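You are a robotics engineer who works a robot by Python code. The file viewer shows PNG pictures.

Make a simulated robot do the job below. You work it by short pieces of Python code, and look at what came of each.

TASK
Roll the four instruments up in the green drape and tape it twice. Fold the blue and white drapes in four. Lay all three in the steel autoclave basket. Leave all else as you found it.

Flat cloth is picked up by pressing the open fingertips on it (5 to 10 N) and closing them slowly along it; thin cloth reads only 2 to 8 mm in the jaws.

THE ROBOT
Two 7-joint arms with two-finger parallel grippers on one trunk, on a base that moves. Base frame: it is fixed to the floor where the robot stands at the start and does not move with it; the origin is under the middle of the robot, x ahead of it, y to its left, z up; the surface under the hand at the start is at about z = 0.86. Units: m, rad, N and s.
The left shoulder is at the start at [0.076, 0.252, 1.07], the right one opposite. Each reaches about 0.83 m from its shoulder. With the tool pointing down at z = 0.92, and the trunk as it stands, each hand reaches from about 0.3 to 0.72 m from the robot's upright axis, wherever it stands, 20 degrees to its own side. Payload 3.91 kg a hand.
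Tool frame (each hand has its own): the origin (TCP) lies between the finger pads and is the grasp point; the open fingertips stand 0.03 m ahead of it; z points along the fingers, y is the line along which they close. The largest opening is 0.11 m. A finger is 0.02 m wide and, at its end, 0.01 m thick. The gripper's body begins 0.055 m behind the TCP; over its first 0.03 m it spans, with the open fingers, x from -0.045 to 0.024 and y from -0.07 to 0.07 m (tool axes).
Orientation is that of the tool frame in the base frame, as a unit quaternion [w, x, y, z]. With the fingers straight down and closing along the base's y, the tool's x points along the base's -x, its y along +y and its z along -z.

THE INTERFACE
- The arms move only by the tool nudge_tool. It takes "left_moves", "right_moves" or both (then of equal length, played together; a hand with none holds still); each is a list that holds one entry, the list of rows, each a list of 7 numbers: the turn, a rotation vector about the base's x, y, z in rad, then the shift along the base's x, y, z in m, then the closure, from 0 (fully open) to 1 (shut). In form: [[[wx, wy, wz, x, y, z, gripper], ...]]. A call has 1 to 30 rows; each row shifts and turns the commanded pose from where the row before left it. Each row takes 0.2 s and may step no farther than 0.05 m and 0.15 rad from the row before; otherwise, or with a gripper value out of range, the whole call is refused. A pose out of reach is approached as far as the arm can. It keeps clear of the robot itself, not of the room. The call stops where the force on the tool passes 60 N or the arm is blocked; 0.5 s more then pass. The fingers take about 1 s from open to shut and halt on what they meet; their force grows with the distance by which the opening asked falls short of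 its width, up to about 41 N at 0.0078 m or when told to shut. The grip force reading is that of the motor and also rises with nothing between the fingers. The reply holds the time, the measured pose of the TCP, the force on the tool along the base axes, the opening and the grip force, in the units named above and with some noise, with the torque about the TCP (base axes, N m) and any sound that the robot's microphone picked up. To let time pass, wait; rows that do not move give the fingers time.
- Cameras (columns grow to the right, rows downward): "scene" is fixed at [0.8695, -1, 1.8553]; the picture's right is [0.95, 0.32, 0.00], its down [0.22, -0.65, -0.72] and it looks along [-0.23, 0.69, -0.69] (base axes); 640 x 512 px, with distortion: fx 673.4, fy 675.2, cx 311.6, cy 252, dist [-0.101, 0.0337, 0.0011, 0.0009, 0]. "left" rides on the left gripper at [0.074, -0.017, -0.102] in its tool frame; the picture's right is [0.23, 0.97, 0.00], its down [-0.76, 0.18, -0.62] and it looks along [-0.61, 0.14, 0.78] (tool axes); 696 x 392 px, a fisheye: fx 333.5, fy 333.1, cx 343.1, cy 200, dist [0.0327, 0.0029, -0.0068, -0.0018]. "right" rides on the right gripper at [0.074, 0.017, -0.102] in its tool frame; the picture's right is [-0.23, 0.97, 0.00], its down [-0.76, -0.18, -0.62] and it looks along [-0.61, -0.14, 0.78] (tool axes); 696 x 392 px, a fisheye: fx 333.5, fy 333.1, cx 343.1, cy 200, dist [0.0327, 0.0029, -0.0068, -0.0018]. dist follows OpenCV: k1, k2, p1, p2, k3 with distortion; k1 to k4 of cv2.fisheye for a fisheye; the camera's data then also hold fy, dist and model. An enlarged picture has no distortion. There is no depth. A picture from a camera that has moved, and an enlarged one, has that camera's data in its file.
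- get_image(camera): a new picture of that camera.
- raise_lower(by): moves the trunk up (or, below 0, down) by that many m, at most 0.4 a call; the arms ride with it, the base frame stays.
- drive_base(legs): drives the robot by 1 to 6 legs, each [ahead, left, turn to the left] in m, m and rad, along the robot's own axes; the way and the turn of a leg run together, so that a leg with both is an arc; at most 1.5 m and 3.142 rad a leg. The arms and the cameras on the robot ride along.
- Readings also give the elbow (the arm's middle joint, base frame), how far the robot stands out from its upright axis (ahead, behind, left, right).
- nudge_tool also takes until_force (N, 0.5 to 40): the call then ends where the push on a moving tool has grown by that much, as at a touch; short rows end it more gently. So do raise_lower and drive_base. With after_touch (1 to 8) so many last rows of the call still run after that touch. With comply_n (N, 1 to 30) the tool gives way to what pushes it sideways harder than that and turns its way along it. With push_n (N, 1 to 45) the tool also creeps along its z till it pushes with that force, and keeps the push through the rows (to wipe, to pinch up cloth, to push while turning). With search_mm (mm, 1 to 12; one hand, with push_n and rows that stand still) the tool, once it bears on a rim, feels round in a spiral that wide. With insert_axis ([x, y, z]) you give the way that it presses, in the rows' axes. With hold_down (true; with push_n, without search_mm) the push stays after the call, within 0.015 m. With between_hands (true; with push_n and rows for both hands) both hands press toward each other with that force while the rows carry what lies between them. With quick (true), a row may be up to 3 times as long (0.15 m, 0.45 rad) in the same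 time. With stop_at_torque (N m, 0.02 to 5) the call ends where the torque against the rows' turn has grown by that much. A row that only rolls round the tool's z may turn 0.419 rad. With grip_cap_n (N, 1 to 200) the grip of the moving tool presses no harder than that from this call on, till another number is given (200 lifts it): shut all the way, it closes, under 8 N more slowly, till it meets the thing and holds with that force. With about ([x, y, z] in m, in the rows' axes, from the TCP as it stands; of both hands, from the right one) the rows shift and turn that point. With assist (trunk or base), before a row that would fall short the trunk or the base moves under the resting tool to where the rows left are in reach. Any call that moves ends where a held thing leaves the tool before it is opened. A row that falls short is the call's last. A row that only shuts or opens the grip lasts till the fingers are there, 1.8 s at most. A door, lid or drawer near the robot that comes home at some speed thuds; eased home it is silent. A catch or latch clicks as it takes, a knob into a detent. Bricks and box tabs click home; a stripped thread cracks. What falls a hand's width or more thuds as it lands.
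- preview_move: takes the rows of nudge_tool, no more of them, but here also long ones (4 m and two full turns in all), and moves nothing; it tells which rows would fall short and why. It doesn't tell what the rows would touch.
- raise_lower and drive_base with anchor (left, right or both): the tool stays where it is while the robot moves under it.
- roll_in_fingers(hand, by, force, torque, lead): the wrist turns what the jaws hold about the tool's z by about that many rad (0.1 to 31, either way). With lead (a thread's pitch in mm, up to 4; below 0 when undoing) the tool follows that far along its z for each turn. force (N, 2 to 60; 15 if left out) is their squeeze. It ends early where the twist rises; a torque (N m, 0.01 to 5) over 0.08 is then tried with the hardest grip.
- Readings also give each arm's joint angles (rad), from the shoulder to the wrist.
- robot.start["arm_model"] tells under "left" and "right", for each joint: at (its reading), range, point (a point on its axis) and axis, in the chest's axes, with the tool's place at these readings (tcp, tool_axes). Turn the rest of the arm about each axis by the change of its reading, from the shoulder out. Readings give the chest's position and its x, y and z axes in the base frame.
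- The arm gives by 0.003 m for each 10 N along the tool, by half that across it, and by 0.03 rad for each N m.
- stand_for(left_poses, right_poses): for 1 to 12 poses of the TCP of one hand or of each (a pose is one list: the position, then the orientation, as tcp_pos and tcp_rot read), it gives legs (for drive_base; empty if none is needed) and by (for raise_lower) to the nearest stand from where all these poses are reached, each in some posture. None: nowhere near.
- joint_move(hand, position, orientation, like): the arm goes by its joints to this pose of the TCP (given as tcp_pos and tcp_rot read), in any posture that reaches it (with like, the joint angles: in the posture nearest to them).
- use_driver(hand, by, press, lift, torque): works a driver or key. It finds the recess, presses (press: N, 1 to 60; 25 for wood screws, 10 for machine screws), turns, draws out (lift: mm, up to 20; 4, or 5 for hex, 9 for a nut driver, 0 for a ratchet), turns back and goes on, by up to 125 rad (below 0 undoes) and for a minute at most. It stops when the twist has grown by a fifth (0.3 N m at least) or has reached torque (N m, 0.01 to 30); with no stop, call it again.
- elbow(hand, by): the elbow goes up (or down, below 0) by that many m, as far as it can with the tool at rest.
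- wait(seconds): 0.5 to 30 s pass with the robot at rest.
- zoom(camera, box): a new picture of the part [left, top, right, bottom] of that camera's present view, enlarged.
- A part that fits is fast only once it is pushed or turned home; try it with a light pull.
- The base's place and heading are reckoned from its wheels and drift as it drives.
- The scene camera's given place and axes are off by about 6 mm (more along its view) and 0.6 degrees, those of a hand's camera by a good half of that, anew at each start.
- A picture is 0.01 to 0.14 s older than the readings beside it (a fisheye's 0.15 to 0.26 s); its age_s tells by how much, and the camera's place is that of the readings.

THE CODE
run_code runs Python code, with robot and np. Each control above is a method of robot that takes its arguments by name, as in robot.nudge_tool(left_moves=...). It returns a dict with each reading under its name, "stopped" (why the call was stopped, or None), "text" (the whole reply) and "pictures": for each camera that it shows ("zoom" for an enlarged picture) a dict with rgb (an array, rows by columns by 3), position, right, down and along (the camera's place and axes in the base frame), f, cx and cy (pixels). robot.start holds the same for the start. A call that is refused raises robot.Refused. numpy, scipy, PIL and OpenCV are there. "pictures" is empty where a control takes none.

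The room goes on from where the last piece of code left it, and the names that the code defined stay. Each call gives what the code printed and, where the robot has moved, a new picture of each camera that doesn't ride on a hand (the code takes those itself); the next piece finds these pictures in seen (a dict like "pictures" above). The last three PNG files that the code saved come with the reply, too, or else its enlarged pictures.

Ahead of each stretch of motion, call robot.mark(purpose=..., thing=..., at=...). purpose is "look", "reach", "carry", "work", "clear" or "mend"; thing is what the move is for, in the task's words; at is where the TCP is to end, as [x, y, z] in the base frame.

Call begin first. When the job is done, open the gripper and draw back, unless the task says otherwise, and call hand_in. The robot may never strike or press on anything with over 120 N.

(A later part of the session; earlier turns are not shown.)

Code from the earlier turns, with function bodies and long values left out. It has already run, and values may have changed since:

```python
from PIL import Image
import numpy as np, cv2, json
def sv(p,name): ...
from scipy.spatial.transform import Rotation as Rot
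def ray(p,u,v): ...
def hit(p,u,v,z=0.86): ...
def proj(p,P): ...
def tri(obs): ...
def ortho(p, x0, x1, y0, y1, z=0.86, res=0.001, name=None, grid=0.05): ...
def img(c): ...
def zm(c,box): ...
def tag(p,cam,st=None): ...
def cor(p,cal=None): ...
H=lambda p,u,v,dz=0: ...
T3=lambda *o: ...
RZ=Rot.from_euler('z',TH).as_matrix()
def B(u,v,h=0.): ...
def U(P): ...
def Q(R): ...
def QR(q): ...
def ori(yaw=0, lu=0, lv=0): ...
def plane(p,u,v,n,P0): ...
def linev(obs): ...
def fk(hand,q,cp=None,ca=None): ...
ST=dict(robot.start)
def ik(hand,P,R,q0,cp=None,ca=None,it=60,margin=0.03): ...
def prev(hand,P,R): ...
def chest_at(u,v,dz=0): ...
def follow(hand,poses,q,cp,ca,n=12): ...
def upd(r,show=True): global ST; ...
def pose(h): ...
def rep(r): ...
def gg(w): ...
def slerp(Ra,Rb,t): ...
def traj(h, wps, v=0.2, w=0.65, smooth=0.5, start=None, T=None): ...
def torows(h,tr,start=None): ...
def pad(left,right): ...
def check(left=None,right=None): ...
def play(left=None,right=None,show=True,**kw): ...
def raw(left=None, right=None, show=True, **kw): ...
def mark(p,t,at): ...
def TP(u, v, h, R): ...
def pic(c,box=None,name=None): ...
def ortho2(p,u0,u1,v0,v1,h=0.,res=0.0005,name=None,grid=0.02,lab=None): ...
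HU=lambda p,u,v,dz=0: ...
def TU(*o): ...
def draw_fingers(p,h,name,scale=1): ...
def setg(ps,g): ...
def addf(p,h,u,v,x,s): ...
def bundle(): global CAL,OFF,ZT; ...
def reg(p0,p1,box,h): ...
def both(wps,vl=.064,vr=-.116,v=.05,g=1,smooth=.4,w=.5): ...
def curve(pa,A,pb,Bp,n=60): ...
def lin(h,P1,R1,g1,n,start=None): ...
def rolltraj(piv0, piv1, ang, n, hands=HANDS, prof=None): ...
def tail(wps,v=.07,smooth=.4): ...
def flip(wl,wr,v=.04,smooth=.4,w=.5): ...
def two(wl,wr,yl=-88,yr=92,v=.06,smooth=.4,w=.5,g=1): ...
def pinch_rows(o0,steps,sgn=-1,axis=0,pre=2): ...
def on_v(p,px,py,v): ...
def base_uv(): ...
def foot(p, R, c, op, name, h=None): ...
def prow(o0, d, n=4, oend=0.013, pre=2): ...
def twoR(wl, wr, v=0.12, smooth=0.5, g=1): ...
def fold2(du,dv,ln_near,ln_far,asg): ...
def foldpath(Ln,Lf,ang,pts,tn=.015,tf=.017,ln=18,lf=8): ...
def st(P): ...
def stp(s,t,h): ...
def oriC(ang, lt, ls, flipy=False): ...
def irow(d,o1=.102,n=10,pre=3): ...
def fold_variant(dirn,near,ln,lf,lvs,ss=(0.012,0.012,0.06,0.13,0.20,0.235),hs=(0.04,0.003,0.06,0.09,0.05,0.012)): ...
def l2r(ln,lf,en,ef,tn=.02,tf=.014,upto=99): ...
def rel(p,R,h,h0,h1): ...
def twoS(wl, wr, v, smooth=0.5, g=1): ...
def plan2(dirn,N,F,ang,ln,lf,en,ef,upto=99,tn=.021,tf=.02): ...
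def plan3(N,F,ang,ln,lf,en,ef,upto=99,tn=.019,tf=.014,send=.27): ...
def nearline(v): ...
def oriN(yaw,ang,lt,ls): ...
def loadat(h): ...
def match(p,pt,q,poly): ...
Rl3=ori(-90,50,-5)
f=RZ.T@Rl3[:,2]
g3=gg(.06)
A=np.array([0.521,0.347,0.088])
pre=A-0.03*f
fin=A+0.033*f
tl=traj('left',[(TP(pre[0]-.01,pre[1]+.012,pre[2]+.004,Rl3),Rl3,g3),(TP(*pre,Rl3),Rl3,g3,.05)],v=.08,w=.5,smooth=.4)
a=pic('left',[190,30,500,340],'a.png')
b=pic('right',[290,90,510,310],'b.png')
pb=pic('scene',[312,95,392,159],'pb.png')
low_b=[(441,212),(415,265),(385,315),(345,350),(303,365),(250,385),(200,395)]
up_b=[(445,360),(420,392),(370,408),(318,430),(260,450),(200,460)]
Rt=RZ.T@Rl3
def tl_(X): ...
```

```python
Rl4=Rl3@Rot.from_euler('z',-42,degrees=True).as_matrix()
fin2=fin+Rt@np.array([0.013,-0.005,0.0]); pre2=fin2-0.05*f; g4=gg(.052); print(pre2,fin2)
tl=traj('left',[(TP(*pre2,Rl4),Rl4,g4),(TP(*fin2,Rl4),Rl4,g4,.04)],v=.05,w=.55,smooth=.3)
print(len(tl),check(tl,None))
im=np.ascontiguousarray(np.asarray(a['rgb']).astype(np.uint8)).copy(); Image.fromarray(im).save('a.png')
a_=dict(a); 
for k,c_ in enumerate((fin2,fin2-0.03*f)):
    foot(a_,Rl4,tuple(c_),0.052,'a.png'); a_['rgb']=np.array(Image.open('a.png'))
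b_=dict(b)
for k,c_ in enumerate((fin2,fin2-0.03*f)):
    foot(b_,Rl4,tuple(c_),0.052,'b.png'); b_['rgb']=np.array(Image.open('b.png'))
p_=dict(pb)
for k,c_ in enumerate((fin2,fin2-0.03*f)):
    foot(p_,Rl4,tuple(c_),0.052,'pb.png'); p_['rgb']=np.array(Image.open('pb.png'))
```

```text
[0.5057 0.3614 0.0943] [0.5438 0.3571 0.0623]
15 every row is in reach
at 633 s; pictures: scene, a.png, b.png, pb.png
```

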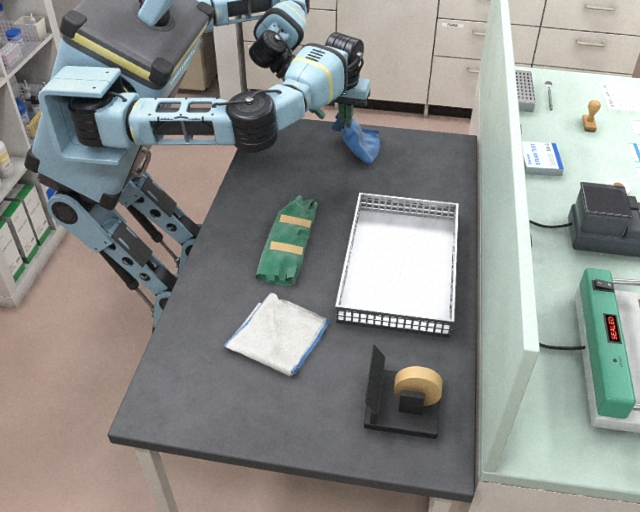

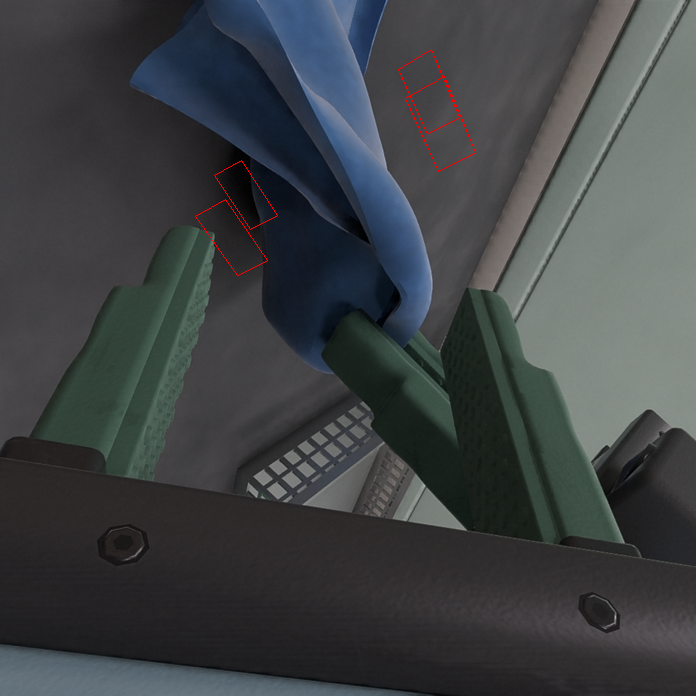

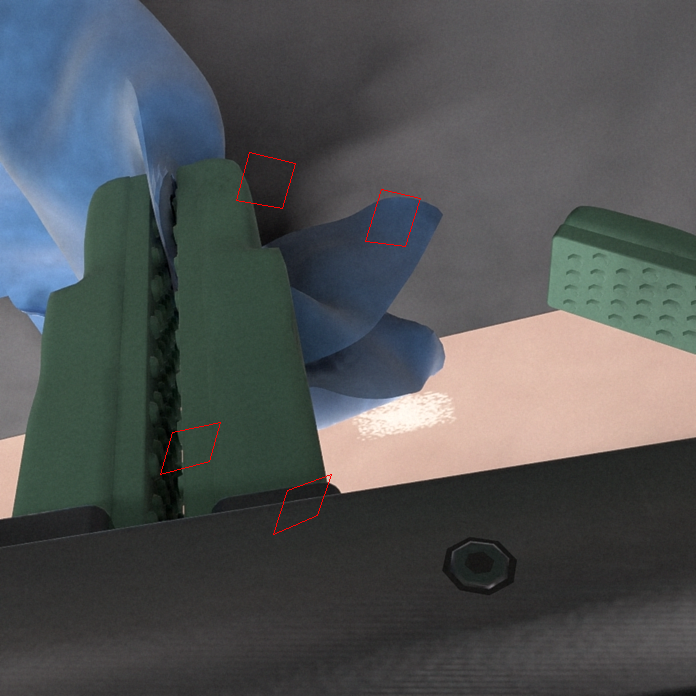

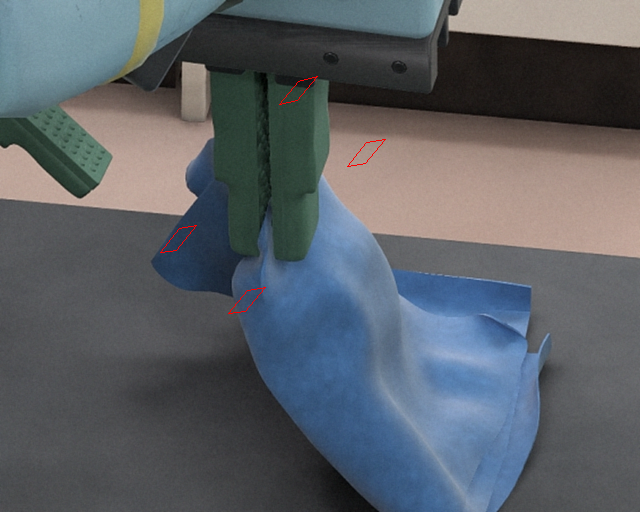

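```python
mark('mend','blue drape',TP(*fin2,Rl4))
r=play(tl,None)
a=pic('left',[190,30,500,340],'a.png')
b=pic('right',[290,90,510,310],'b.png')
pb=pic('scene',[312,95,392,159],'pb.png')
```

```text
t 636.0 stopped: None
  left uvh [0.521  0.3597 0.0811] tip [0.544  0.3571 0.0621] z [ 0.77 -0.09 -0.64] F [-1.1  2.2  0.2] open 0.0519 gf 0.1 q [ 1.82  0.72 -1.51  2.21  0.49 -1.45  0.66]
  right uvh [0.5382 0.3001 0.1178] tip [0.5388 0.3052 0.0883] z [ 0.02  0.17 -0.99] F [-0.5 -0.3 -0.5] open 0.0024 gf 40.5 q [ 2.08  0.03 -1.45  1.21  1.59 -1.52 -0.3 ]
  | left joints allow a turn about the tool's z of: [4.538, -3.665]
  | stops so far: 2, the hardest at 64 N
at 636 s; pictures: scene, a.png, b.png, pb.png
```

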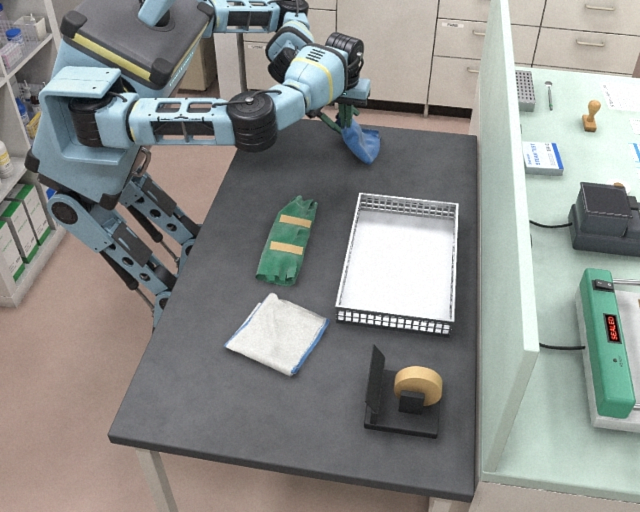

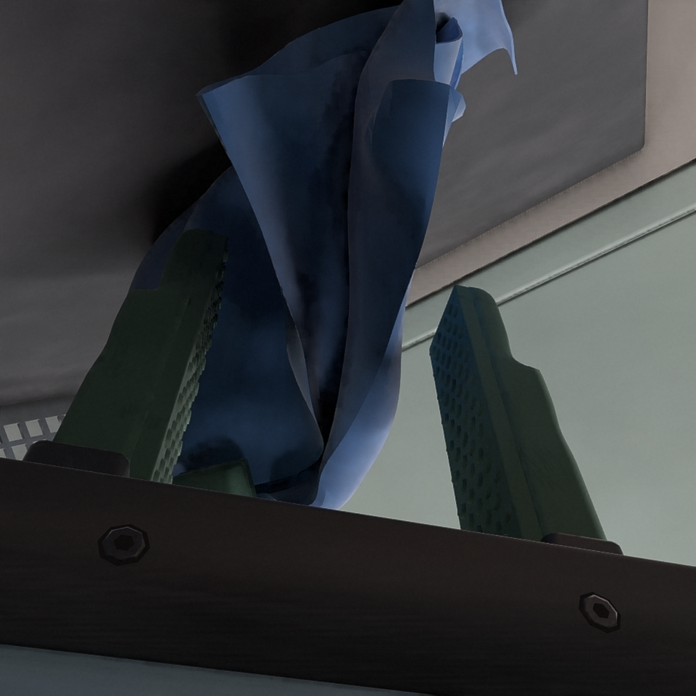

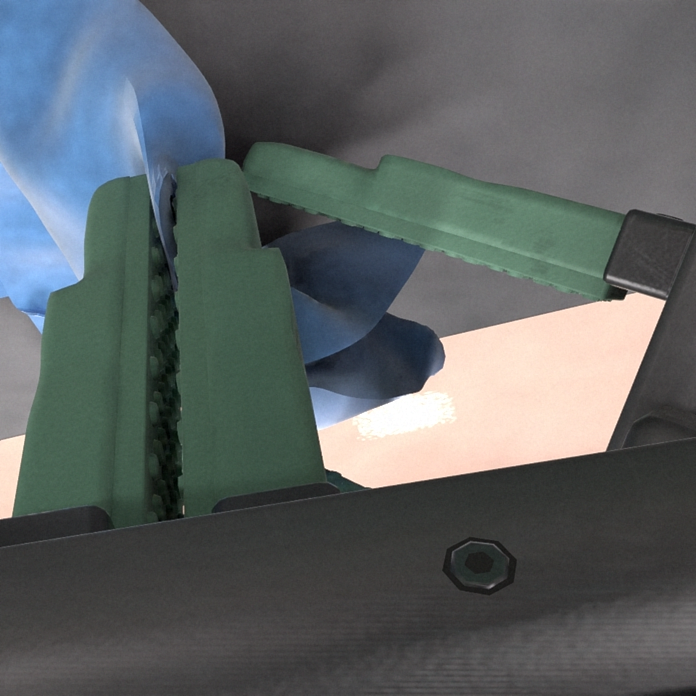

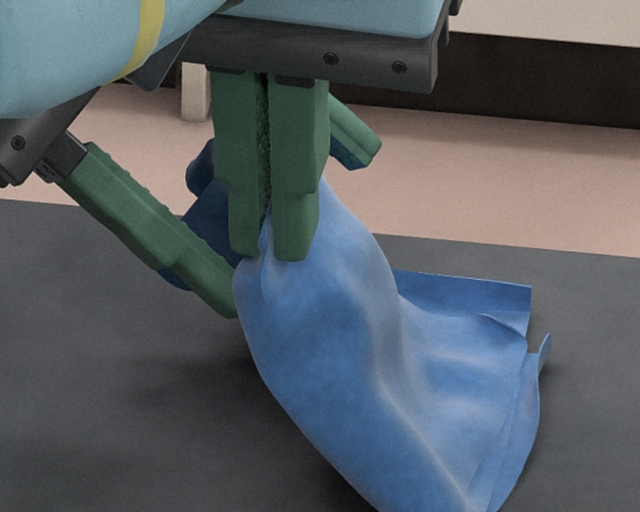

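```python
r=raw([[0,0,0,0,0,0,gg(x)] for x in(.04,.028,.016)]+[[0,0,0,0,0,0,1.0]]*3,None,grip_cap_n=200)
a=pic('left',[190,30,500,340],'a0.png')
if ST['left_grasp_force']>25 and ST['left_opening']>.001:
    P,R=pose('right'); tR=U(P+R[:,2]*.03)
    Rr2=ori(80,4,8); g=gg(.03)
    tr=traj('right',[(P,R,g),(TP(tR[0]+.004,tR[1]-.014,tR[2]+.04,R),R,g,.08),(TP(0.50,0.17,0.14,Rr2),Rr2,gg(.04))],v=.14,smooth=.3)
    Rl5=ori(-90,48,0); Pl,Rl_=pose('left')
    tl=traj('left',[(Pl,Rl_,1),(Pl+np.array([0,0,.001]),Rl_,1,.0012),(TP(0.545,0.348,0.066,Rl5),Rl5,1)],v=.05,w=.6,smooth=.3)
    c=check(tl,tr); print(len(tl),len(tr),c)
    if c.startswith('every'):
        mark('carry','blue drape',TP(0.545,0.348,0.066,Rl5))
        r=play(tl,tr)
a=pic('left',[150,0,542,392],'a.png')
pb=pic('scene',[312,105,402,177],'pb.png')
```

```text
t 638.6 stopped: None
  left uvh [0.5209 0.3608 0.081 ] tip [0.544  0.3581 0.062 ] z [ 0.77 -0.09 -0.63] F [-1.2  2.1  0.3] open 0.0026 gf 41.1 q [ 1.82  0.72 -1.51  2.21  0.49 -1.44  0.66]
  right uvh [0.5382 0.3001 0.1178] tip [0.5388 0.3052 0.0883] z [ 0.02  0.17 -0.99] F [-0.5 -0.3 -0.6] open 0.0024 gf 41.1 q [ 2.08  0.03 -1.45  1.21  1.59 -1.52 -0.3 ]
  | left joints allow a turn about the tool's z of: [4.538, -3.665]
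  | stops so far: 2, the hardest at 64 N
12 11 every row is in reach
t 641.8 stopped: None
  left uvh [0.5226 0.3475 0.0862] tip [0.545  0.3476 0.0662] z [ 0.74  0.   -0.67] F [-1.   1.8 -0.2] open 0.0026 gf 41.1 q [ 2.02  0.61 -1.69  2.15  0.62 -1.5   0.07]
  right uvh [0.4978 0.1655 0.1692] tip [0.4998 0.1698 0.1396] z [ 0.07  0.14 -0.99] F [-0.3 -0.3 -0.4] open 0.0403 gf 0.1 q [ 2.13  0.45 -1.38  1.7   1.64 -1.63 -0.15]
  | left joints allow a turn about the tool's z of: [3.665, -4.363]
  | right joints allow a turn about the tool's z of: [3.142, -2.793]
  | stops so far: 2, the hardest at 64 N
at 642 s; pictures: scene, a0.png, a.png, pb.png
```

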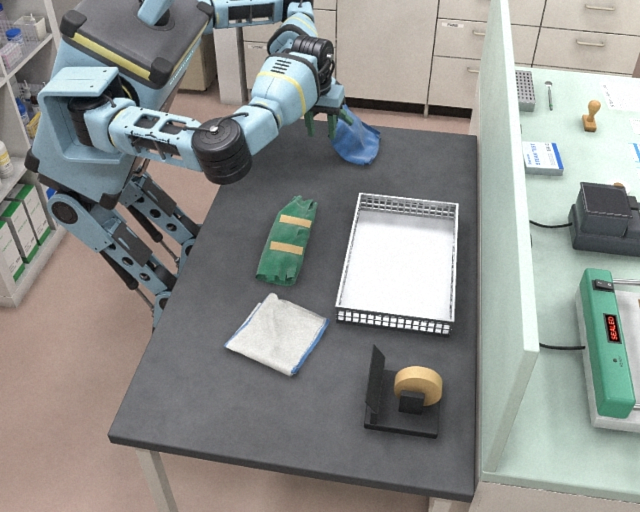

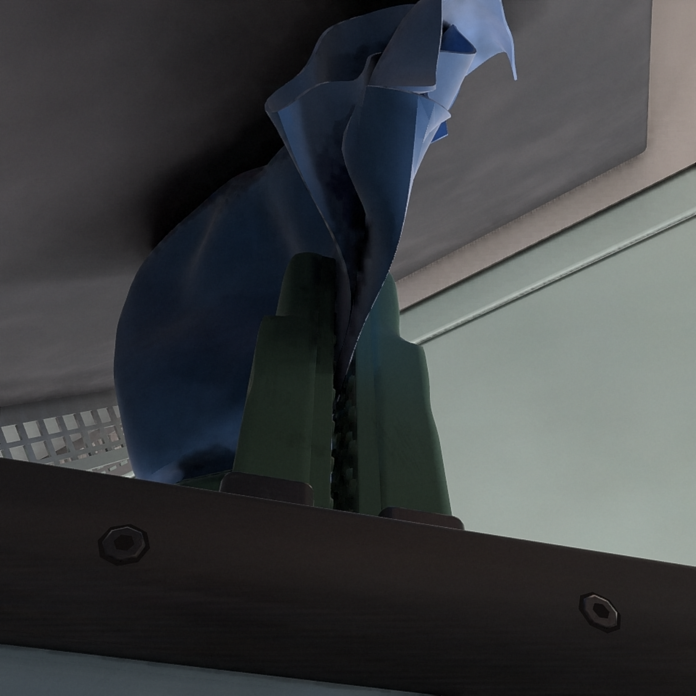

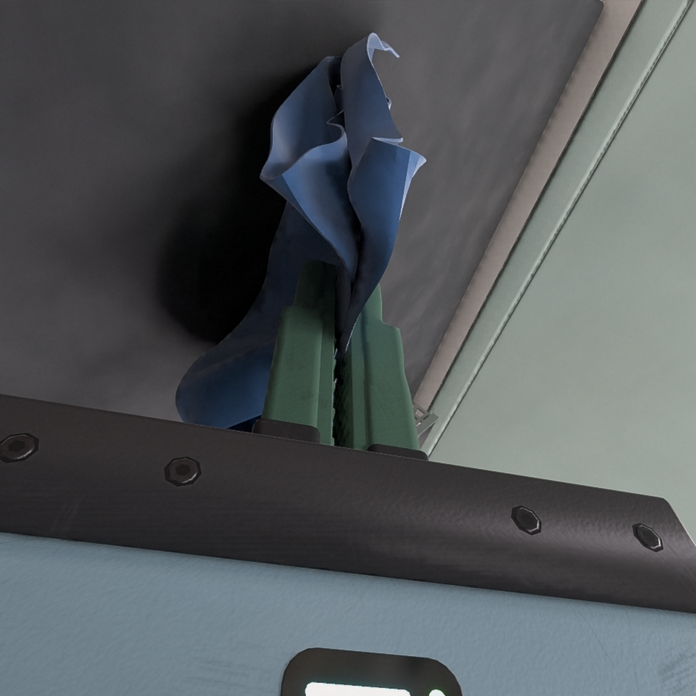

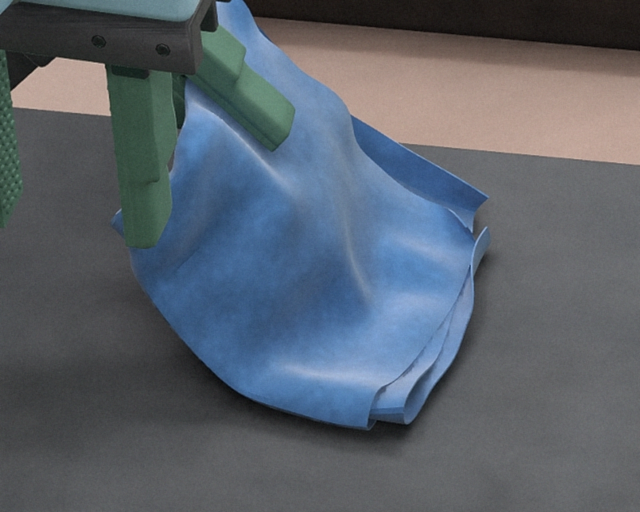

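```python
rep(ST)
print(base_uv())
ps=pic('scene',None,'s.png')
pl=pic('left',None,'l.png')
pr=pic('right',None,'r.png')
```

```text
t 641.8 stopped: None
  left uvh [0.5226 0.3475 0.0862] tip [0.545  0.3476 0.0662] z [ 0.74  0.   -0.67] F [-1.   1.8 -0.2] open 0.0026 gf 41.1 q [ 2.02  0.61 -1.69  2.15  0.62 -1.5   0.07]
  right uvh [0.4978 0.1655 0.1692] tip [0.4998 0.1698 0.1396] z [ 0.07  0.14 -0.99] F [-0.3 -0.3 -0.4] open 0.0403 gf 0.1 q [ 2.13  0.45 -1.38  1.7   1.64 -1.63 -0.15]
(np.float64(-0.012084371285711082), np.float64(0.23586183970114052), np.float64(-0.39318242719463914))
at 642 s; pictures: s.png, l.png, r.png
```

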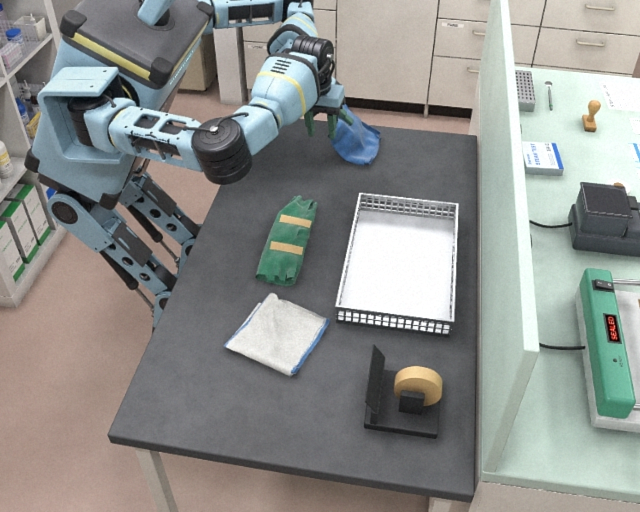

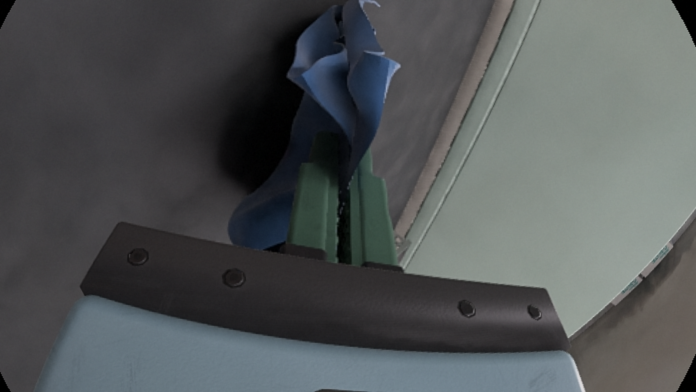

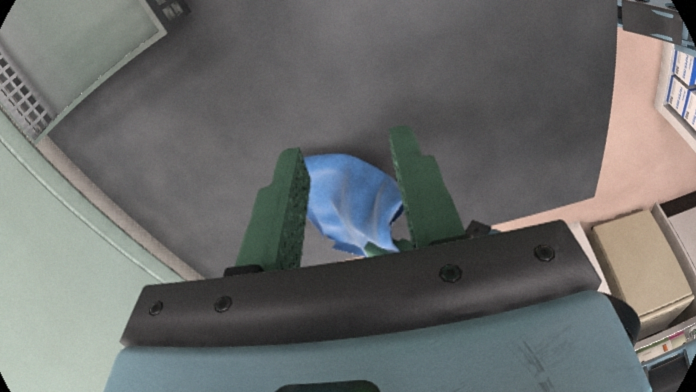

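```python
z=pic('scene',[290,80,410,176],'z1.png')
z=pic('scene',[210,170,480,386],'z2.png')
print(ST.keys())
print(ST['chest position'] if 'chest position' in ST else '')
```

```text
dict_keys(['stopped', 'text', 'time_s', 'left_tcp_pos', 'left_tcp_rot', 'left_ft_force', 'left_ft_torque', 'left_opening', 'left_grasp_force', 'left_joint angles', 'left_elbow', 'right_tcp_pos', 'right_tcp_rot', 'right_ft_force', 'right_ft_torque', 'right_opening', 'right_grasp_force', 'right_joint angles', 'right_elbow', 'trunk travel left (down, up)', 'robot x, y, heading', 'stands out', 'chest position', 'chest axes', 'pictures', 'arm_model', "left joints allow a turn about the tool's z of", "right joints allow a turn about the tool's z of", 'stopped in row 5 (left hand)', 'left_mean force', 'right_mean force', 'a touch in row 6; it went on from row 8', 'stops so far', 'stopped in row 6 (left hand)', 'stopped in row 8 (left hand)', 'stopped in row 4 (left hand)', 'stopped in row 6 (right hand)', 'stopped in row 10 (left hand)', 'left_still pressing with', 'stopped in row 3 (left hand)', 'stopped in row 9 (left hand)', 'right hand out of reach, approached as far as the arm can', 'stopped in leg 1'])
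[-0.002, 0.2397, 1.1298]
at 642 s; pictures: z1.png, z2.png
```

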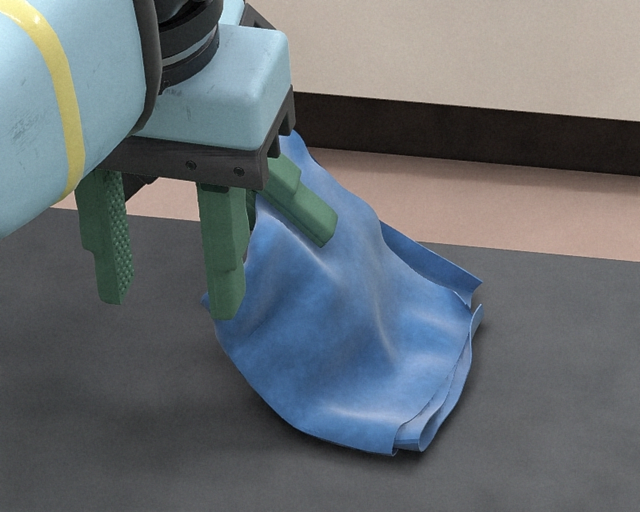

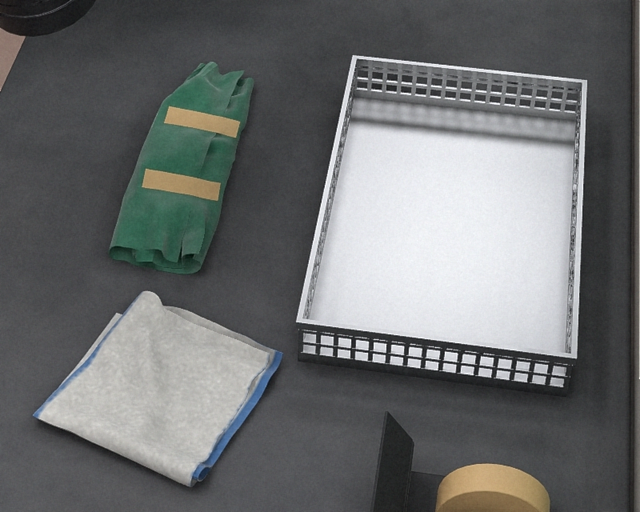

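```python
R=ori(-90,32)
tl=traj('left',[(TP(0.572,0.345,0.12,ori(-90,42)),ori(-90,42),1),(TP(0.585,0.335,0.215,R),R,1)],v=.09)
print(check(tl))
mark('carry','blue drape',tl[-1][0])
play(tl)
ps=pic('scene',[290,30,440,150],'z1.png')
pl=pic('left',None,'l.png')
pr=pic('right',None,'r.png')
```

```text
every row is in reach
t 644.6 stopped: None
  left uvh [0.5694 0.3346 0.2406] tip [0.5852 0.3344 0.2152] z [ 0.53 -0.01 -0.85] F [-0.5  1.6 -0.6] open 0.0026 gf 41.5 q [ 2.29  0.49 -1.44  1.74  1.28 -1.59 -0.34]
  right uvh [0.4982 0.1653 0.1697] tip [0.5002 0.1695 0.1401] z [ 0.07  0.14 -0.99] F [-0.2 -0.2 -0.3] open 0.0403 gf 0.0 q [ 2.14  0.45 -1.39  1.69  1.65 -1.62 -0.15]
  | left joints allow a turn about the tool's z of: [2.618, -3.491]
  | stops so far: 2, the hardest at 64 N
at 646 s; pictures: scene, z1.png, l.png, r.png
```

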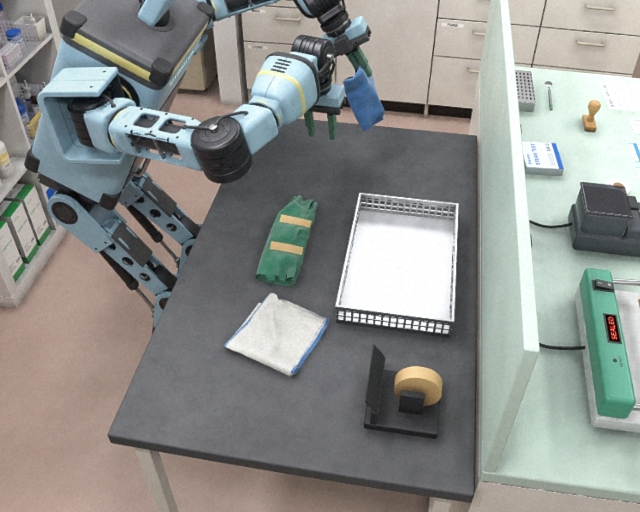

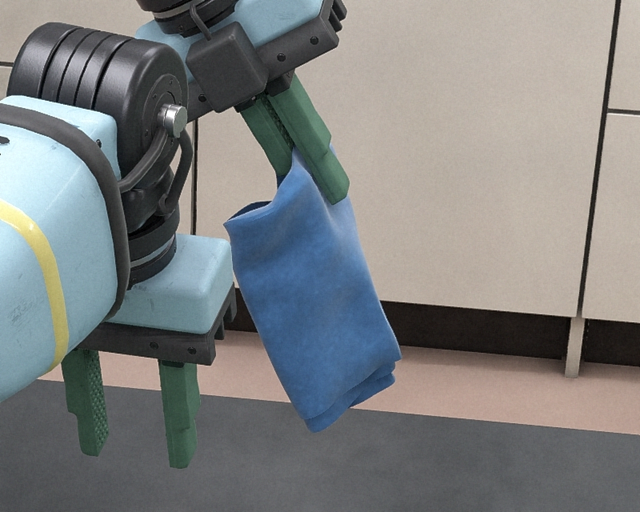

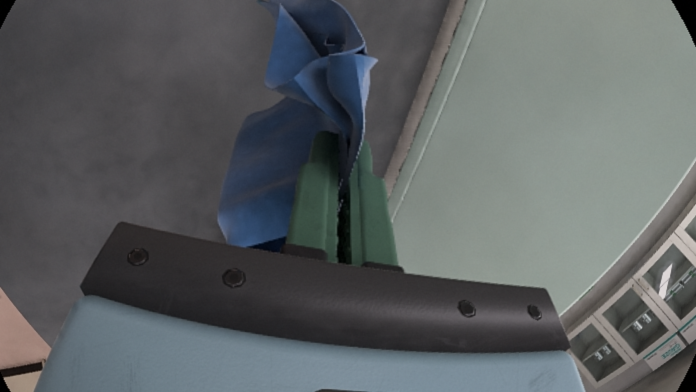

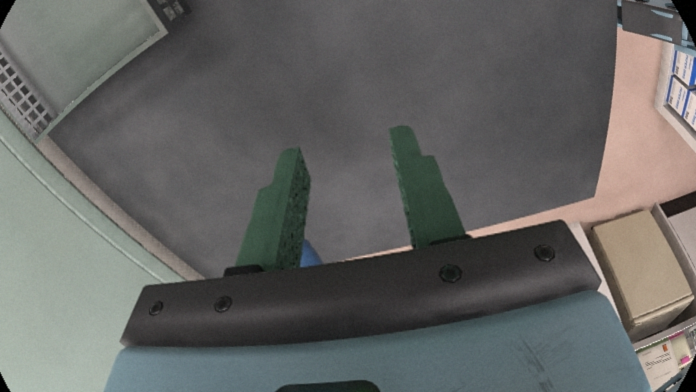

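```python
for pt,v in (((317,431),0.26),((317,431),0.28),((400,357),0.39),((395,378),0.37),((226,222),0.26),((340,200),0.335)):
    print(pt,v,on_v(ps,*pt,v))
print(match(pl,(222,218),ps,[(226,222),(250,310),(310,425),(317,431),(395,378)]))
print(match(pl,(247,115),ps,[(226,222),(250,310),(310,425),(317,431),(395,378)]))
print(ST['stands out'])
```

```text
(317, 431) 0.26 [0.5912 0.26   0.1066]
(317, 431) 0.28 [0.5893 0.28   0.0936]
(400, 357) 0.39 [0.6277 0.39   0.0803]
(395, 378) 0.37 [0.6268 0.37   0.0776]
(226, 222) 0.26 [0.536  0.26   0.2347]
(340, 200) 0.335 [0.5909 0.335  0.2123]
(array([0.5365, 0.2926, 0.1987]), np.float64(0.0), array([234., 251.]))
(array([0.5855, 0.2901, 0.0895]), np.float64(0.0), array([312., 427.]))
[0.61, 0.3, 0.45, 0.44]
at 646 s; pictures: none, as the robot has not moved
```

```python
mark('carry','blue drape',TP(0.657,0.01,0.215,ori(-90,32)))
upd(robot.drive_base(legs=[[0.074,-0.338,0.0]]))
print(base_uv())
ps=pic('scene',[300,100,500,340],'z1.png')
pl=pic('left',None,'l.png')
pr=pic('right',None,'r.png')
```

```text
t 649.5 stopped: None
  left uvh [ 0.6373 -0.0045  0.2406] tip [ 0.6532 -0.0044  0.2152] z [ 0.53  0.   -0.85] F [-1.   1.2 -0.4] open 0.0026 gf 40.6 q [ 2.29  0.49 -1.44  1.74  1.27 -1.6  -0.34]
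  right uvh [ 0.5664 -0.1739  0.1697] tip [ 0.5684 -0.1698  0.1401] z [ 0.07  0.14 -0.99] F [-0.3 -0.4 -0.2] open 0.0403 gf 0.0 q [ 2.14  0.45 -1.39  1.69  1.65 -1.62 -0.15]
  | stops so far: 2, the hardest at 64 N
(np.float64(0.05593501798244262), np.float64(-0.10907007051243683), np.float64(-0.39318242719463914))
at 651 s; pictures: scene, z1.png, l.png, r.png
```

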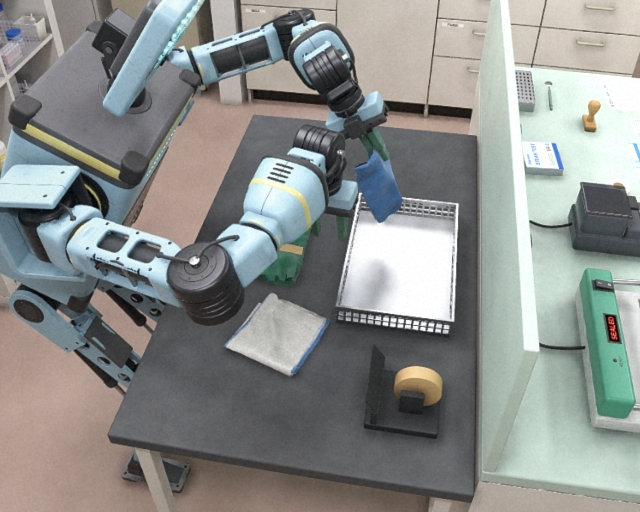

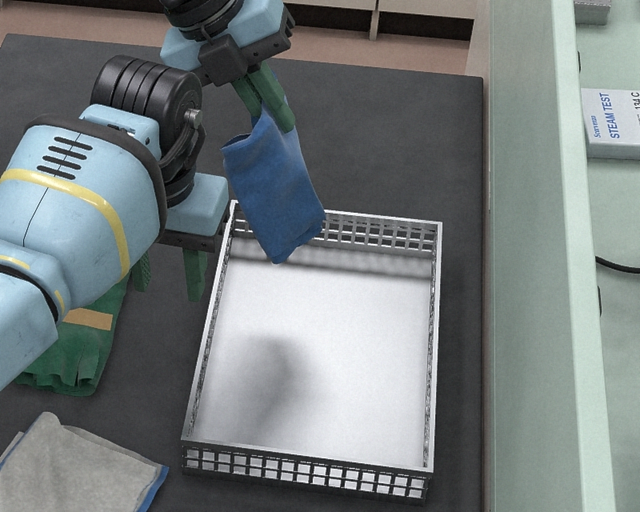

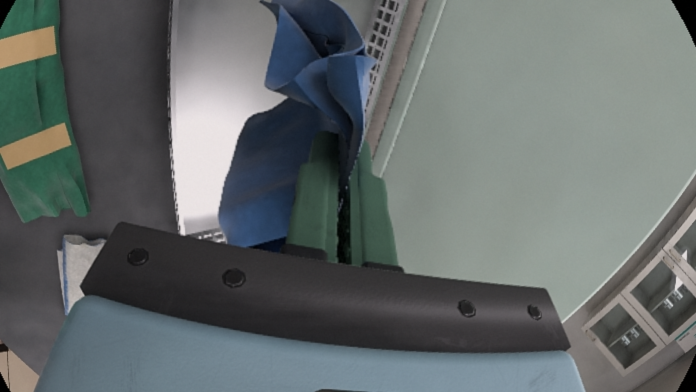

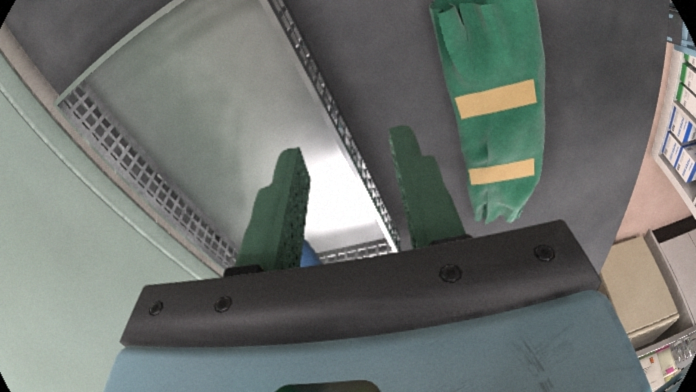

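```python
print('right cam far-right corner',HU(pr,57,101,.05),'near rim',HU(pr,262,2,.05),HU(pr,330,140,.05),HU(pr,385,225,.05), 'left rim',HU(pr,350,249,.05))
print('left cam near rim',HU(pl,171,20,.05),HU(pl,169,130,.05),HU(pl,178,232,.05),'far rim',HU(pl,410,5,.05),HU(pl,378,90,.05))
for p in ((231,200),(443,222),(434,472),(181,437)): print(HU(ps,*p,.05))
print(on_v(ps,292,128,-0.0044))
print(match(pl,(247,115),ps,[(225,150),(240,200),(270,258),(280,264),(322,228)]))
print(match(pl,(263,0),ps,[(280,264),(322,228),(325,215),(300,150)]))
print(match(pl,(375,58),ps,[(325,215),(300,150),(285,100)]))
```

```text
right cam far-right corner [ 0.8022 -0.2677  0.05  ] near rim [ 0.5979 -0.2362  0.05  ] [ 0.6045 -0.121   0.05  ] [ 0.5978 -0.0029  0.05  ] left rim [0.6466 0.023  0.05  ]
left cam near rim [0.598  0.0183 0.05  ] [ 0.5961 -0.0761  0.05  ] [ 0.5948 -0.2009  0.05  ] far rim [0.823  0.0543 0.05  ] [ 0.8148 -0.0451  0.05  ]
[0.6004 0.0902 0.05  ]
[0.8248 0.0887 0.05  ]
[ 0.8236 -0.2626  0.05  ]
[ 0.5993 -0.2582  0.05  ]
[ 0.6641 -0.0044  0.2169]
(array([ 0.6518, -0.0454,  0.0955]), np.float64(0.0001), array([268., 253.]))
(array([0.6747, 0.0339, 0.0342]), np.float64(0.0004), array([294., 252.]))
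(array([0.6541, 0.0405, 0.2181]), np.float64(0.0013), array([285., 100.]))
at 651 s; pictures: none, as the robot has not moved
```

```python
R=ori(-90,32); R2=ori(-90,38)
tl=traj('left',[(TP(0.755,0.006,0.20,R),R,1,.12),(TP(0.768,0.006,0.14,R),R,1,.08),(TP(0.733,0.006,0.08,R2),R2,1,.05)],v=.1)
print(check(tl))
mark('carry','blue drape',TP(0.695,0.006,0.014,ori(-90,28)))
play(tl)
ps=pic('scene',[330,130,480,270],'z1.png')
pl=pic('left',None,'l.png')
pr=pic('right',None,'r.png')
```

```text
every row is in reach
t 655.0 stopped: None
  left uvh [0.715  0.0055 0.1037] tip [0.7334 0.0056 0.08  ] z [ 0.61  0.   -0.79] F [-0.7  1.3 -0.3] open 0.0026 gf 41.2 q [ 2.05  0.47 -1.58  1.58  0.95 -1.29 -0.36]
  right uvh [ 0.5665 -0.1744  0.1697] tip [ 0.5685 -0.1701  0.1401] z [ 0.07  0.14 -0.99] F [-0.3 -0.4 -0.2] open 0.0403 gf 0.0 q [ 2.14  0.45 -1.39  1.69  1.65 -1.62 -0.15]
  | left joints allow a turn about the tool's z of: [2.793, -4.363]
  | stops so far: 2, the hardest at 64 N
at 655 s; pictures: scene, z1.png, l.png, r.png
```

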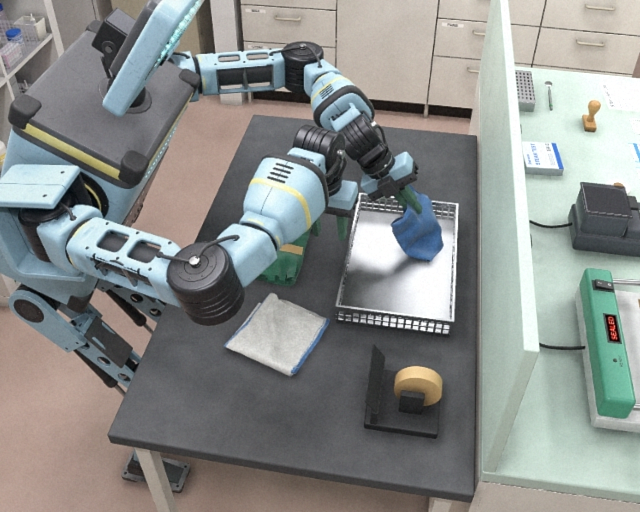

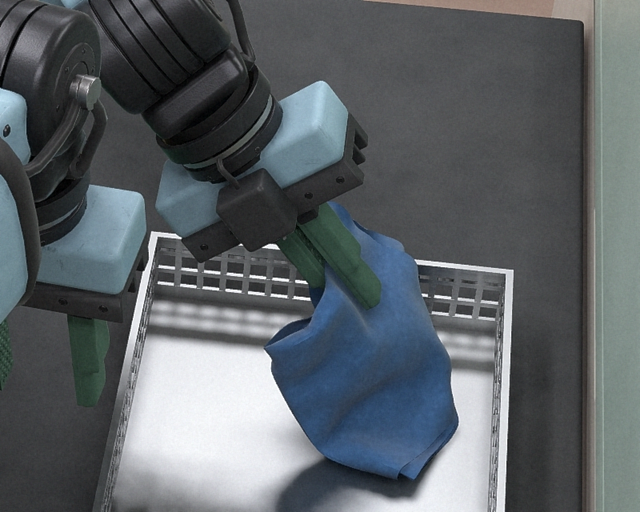

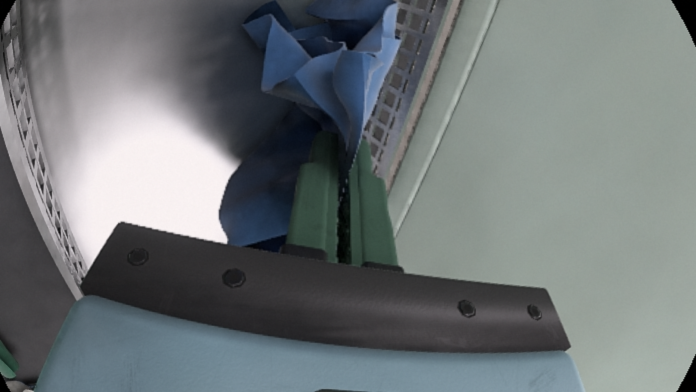

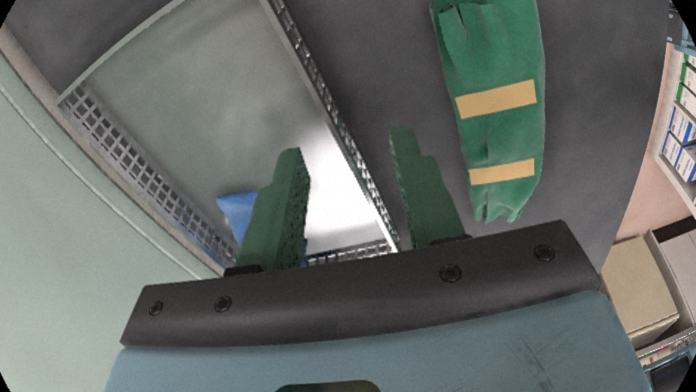

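```python
zl=pic('left',[200,0,460,170],'z1.png')
zs=pic('scene',[380,185,465,270],'z2.png')
for p in ((243,25),(275,2),(310,8),(395,8),(263,90),(270,18)): print(p,HU(pl,*p,.004),HU(pl,*p,.03))
print(HU(ps,410,478,.005),HU(ps,457,420,.005),HU(pr,217,196,.004))
```

```text
(243, 25) [0.7147 0.0438 0.004 ] [0.7036 0.0494 0.03  ]
(275, 2) [0.7314 0.0573 0.004 ] [0.7177 0.0608 0.03  ]
(310, 8) [0.7544 0.0556 0.004 ] [0.7372 0.0595 0.03  ]
(395, 8) [0.8228 0.0645 0.004 ] [0.7951 0.067  0.03  ]
(263, 90) [0.7322 0.0043 0.004 ] [0.7184 0.016  0.03  ]
(270, 18) [0.73   0.0481 0.004 ] [0.7165 0.0531 0.03  ]
[ 0.7733 -0.0588  0.005 ] [ 0.7985 -0.0038  0.005 ] [ 0.7746 -0.0708  0.004 ]
at 655 s; pictures: z1.png, z2.png
```

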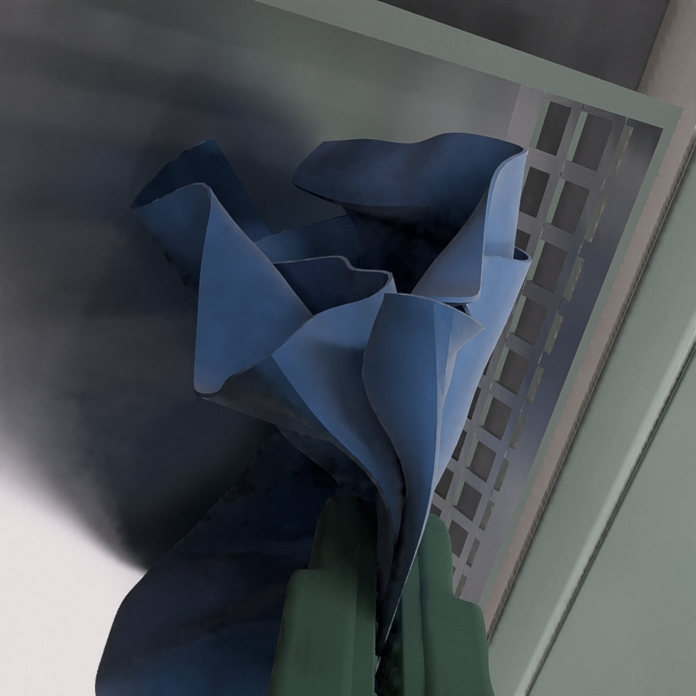

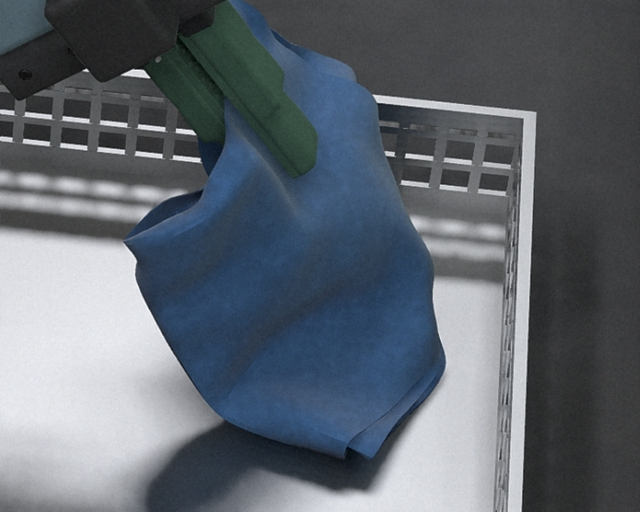

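```python
Ra=ori(-80,25); Rb=ori(0,0,-15)
tl=traj('left',[(TP(0.73,0.0,0.15,Ra),Ra,1,.1),(TP(0.685,-0.05,0.19,Rb),Rb,1,.1)],v=.1,w=.6)
Rr=ori(72,3,0)
tr=traj('right',[(TP(0.42,-0.25,0.13,Rr),Rr,gg(.04))],v=.12)
print(check(tl,tr))
print(len(tl),len(tr))
```

```text
every row is in reach
19 10
at 655 s; pictures: scene
```

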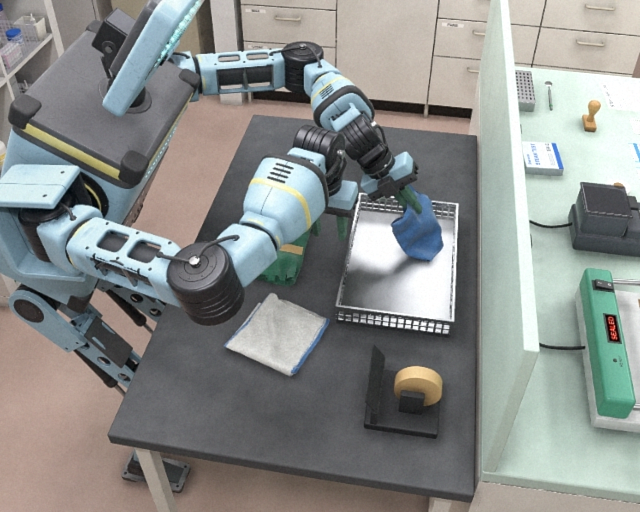

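```python
mark('mend','blue drape',tl[-1][0])
play(tl,tr)
ps=pic('scene',[330,110,490,290],'z1.png')
pl=pic('left',None,'l.png')
pr=pic('right',None,'r.png')
```

```text
t 659.0 stopped: None
  left uvh [ 0.6853 -0.0421  0.2191] tip [ 0.6853 -0.0498  0.1901] z [ 0.   -0.25 -0.97] F [-0.8  1.7 -1.8] open 0.0026 gf 40.8 q [ 2.16  0.21 -1.23  0.98  1.62 -1.74  0.81]
  right uvh [ 0.4186 -0.2497  0.1596] tip [ 0.4202 -0.2498  0.1297] z [ 0.05 -0.   -1.  ] F [-0.2 -0.3 -0.1] open 0.0403 gf 0.2 q [ 2.18  0.7  -1.38  2.29  1.77 -1.72  0.34]
  | left joints allow a turn about the tool's z of: [3.665, -2.094]
  | right joints allow a turn about the tool's z of: [2.618, -3.316]
  | stops so far: 2, the hardest at 64 N
at 659 s; pictures: scene, z1.png, l.png, r.png
```

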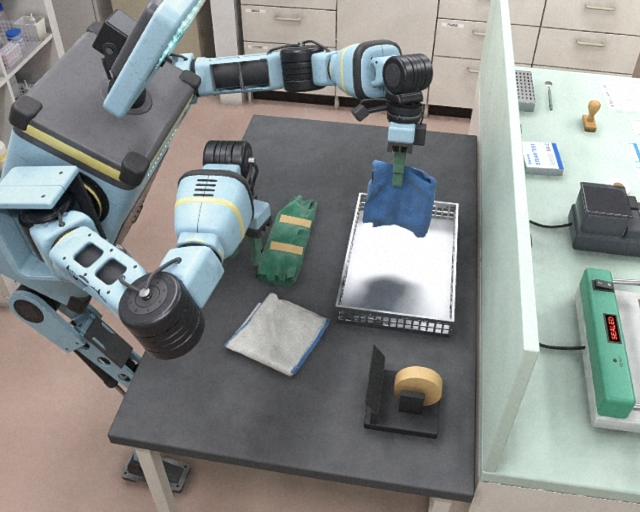

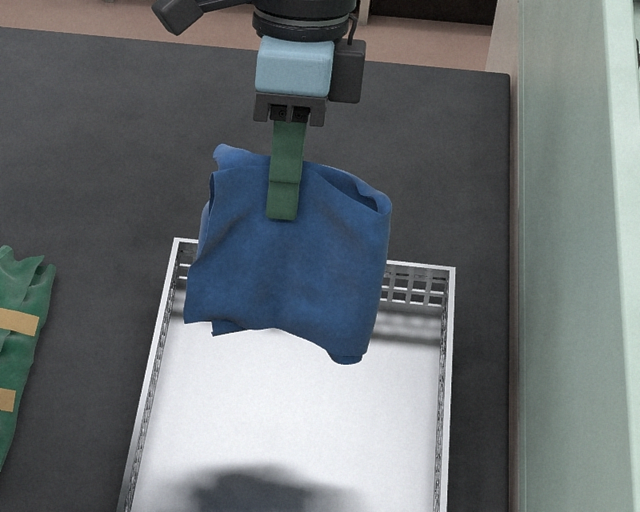

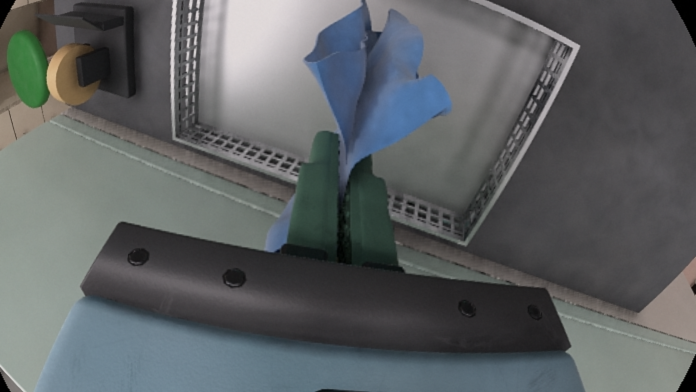

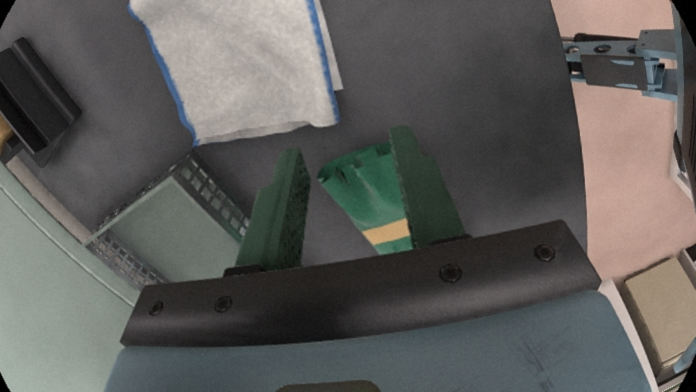

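```python
for pt in ((185,322),(213,335),(345,363),(391,205)): print(on_v(ps,*pt,-0.055))
mark('carry','blue drape',TP(0.725,-0.175,0.19,Rb))
upd(robot.drive_base(legs=[[0.044,-0.125,0.0]]))
print(base_uv())
ps=pic('scene',[330,160,490,340],'z1.png')
pl=pic('left',None,'l.png')
pr=pic('right',None,'r.png')
```

```text
[ 0.6258 -0.055   0.0871]
[ 0.6469 -0.055   0.0775]
[ 0.7449 -0.055   0.064 ]
[ 0.7618 -0.055   0.2108]
t 661.5 stopped: None
  left uvh [ 0.7276 -0.1675  0.2192] tip [ 0.7278 -0.1751  0.1902] z [ 0.01 -0.25 -0.97] F [-0.8  1.6 -1.6] open 0.0026 gf 41.3 q [ 2.16  0.21 -1.23  0.98  1.62 -1.74  0.82]
  right uvh [ 0.4626 -0.3766  0.1596] tip [ 0.4641 -0.3767  0.1297] z [ 0.05 -0.   -1.  ] F [-0.4 -0.2 -0.2] open 0.0403 gf 0.1 q [ 2.18  0.7  -1.38  2.29  1.77 -1.72  0.34]
  | stops so far: 2, the hardest at 64 N
(np.float64(0.10102667343596519), np.float64(-0.23570573929679162), np.float64(-0.33588664768155674))
at 662 s; pictures: scene, z1.png, l.png, r.png
```

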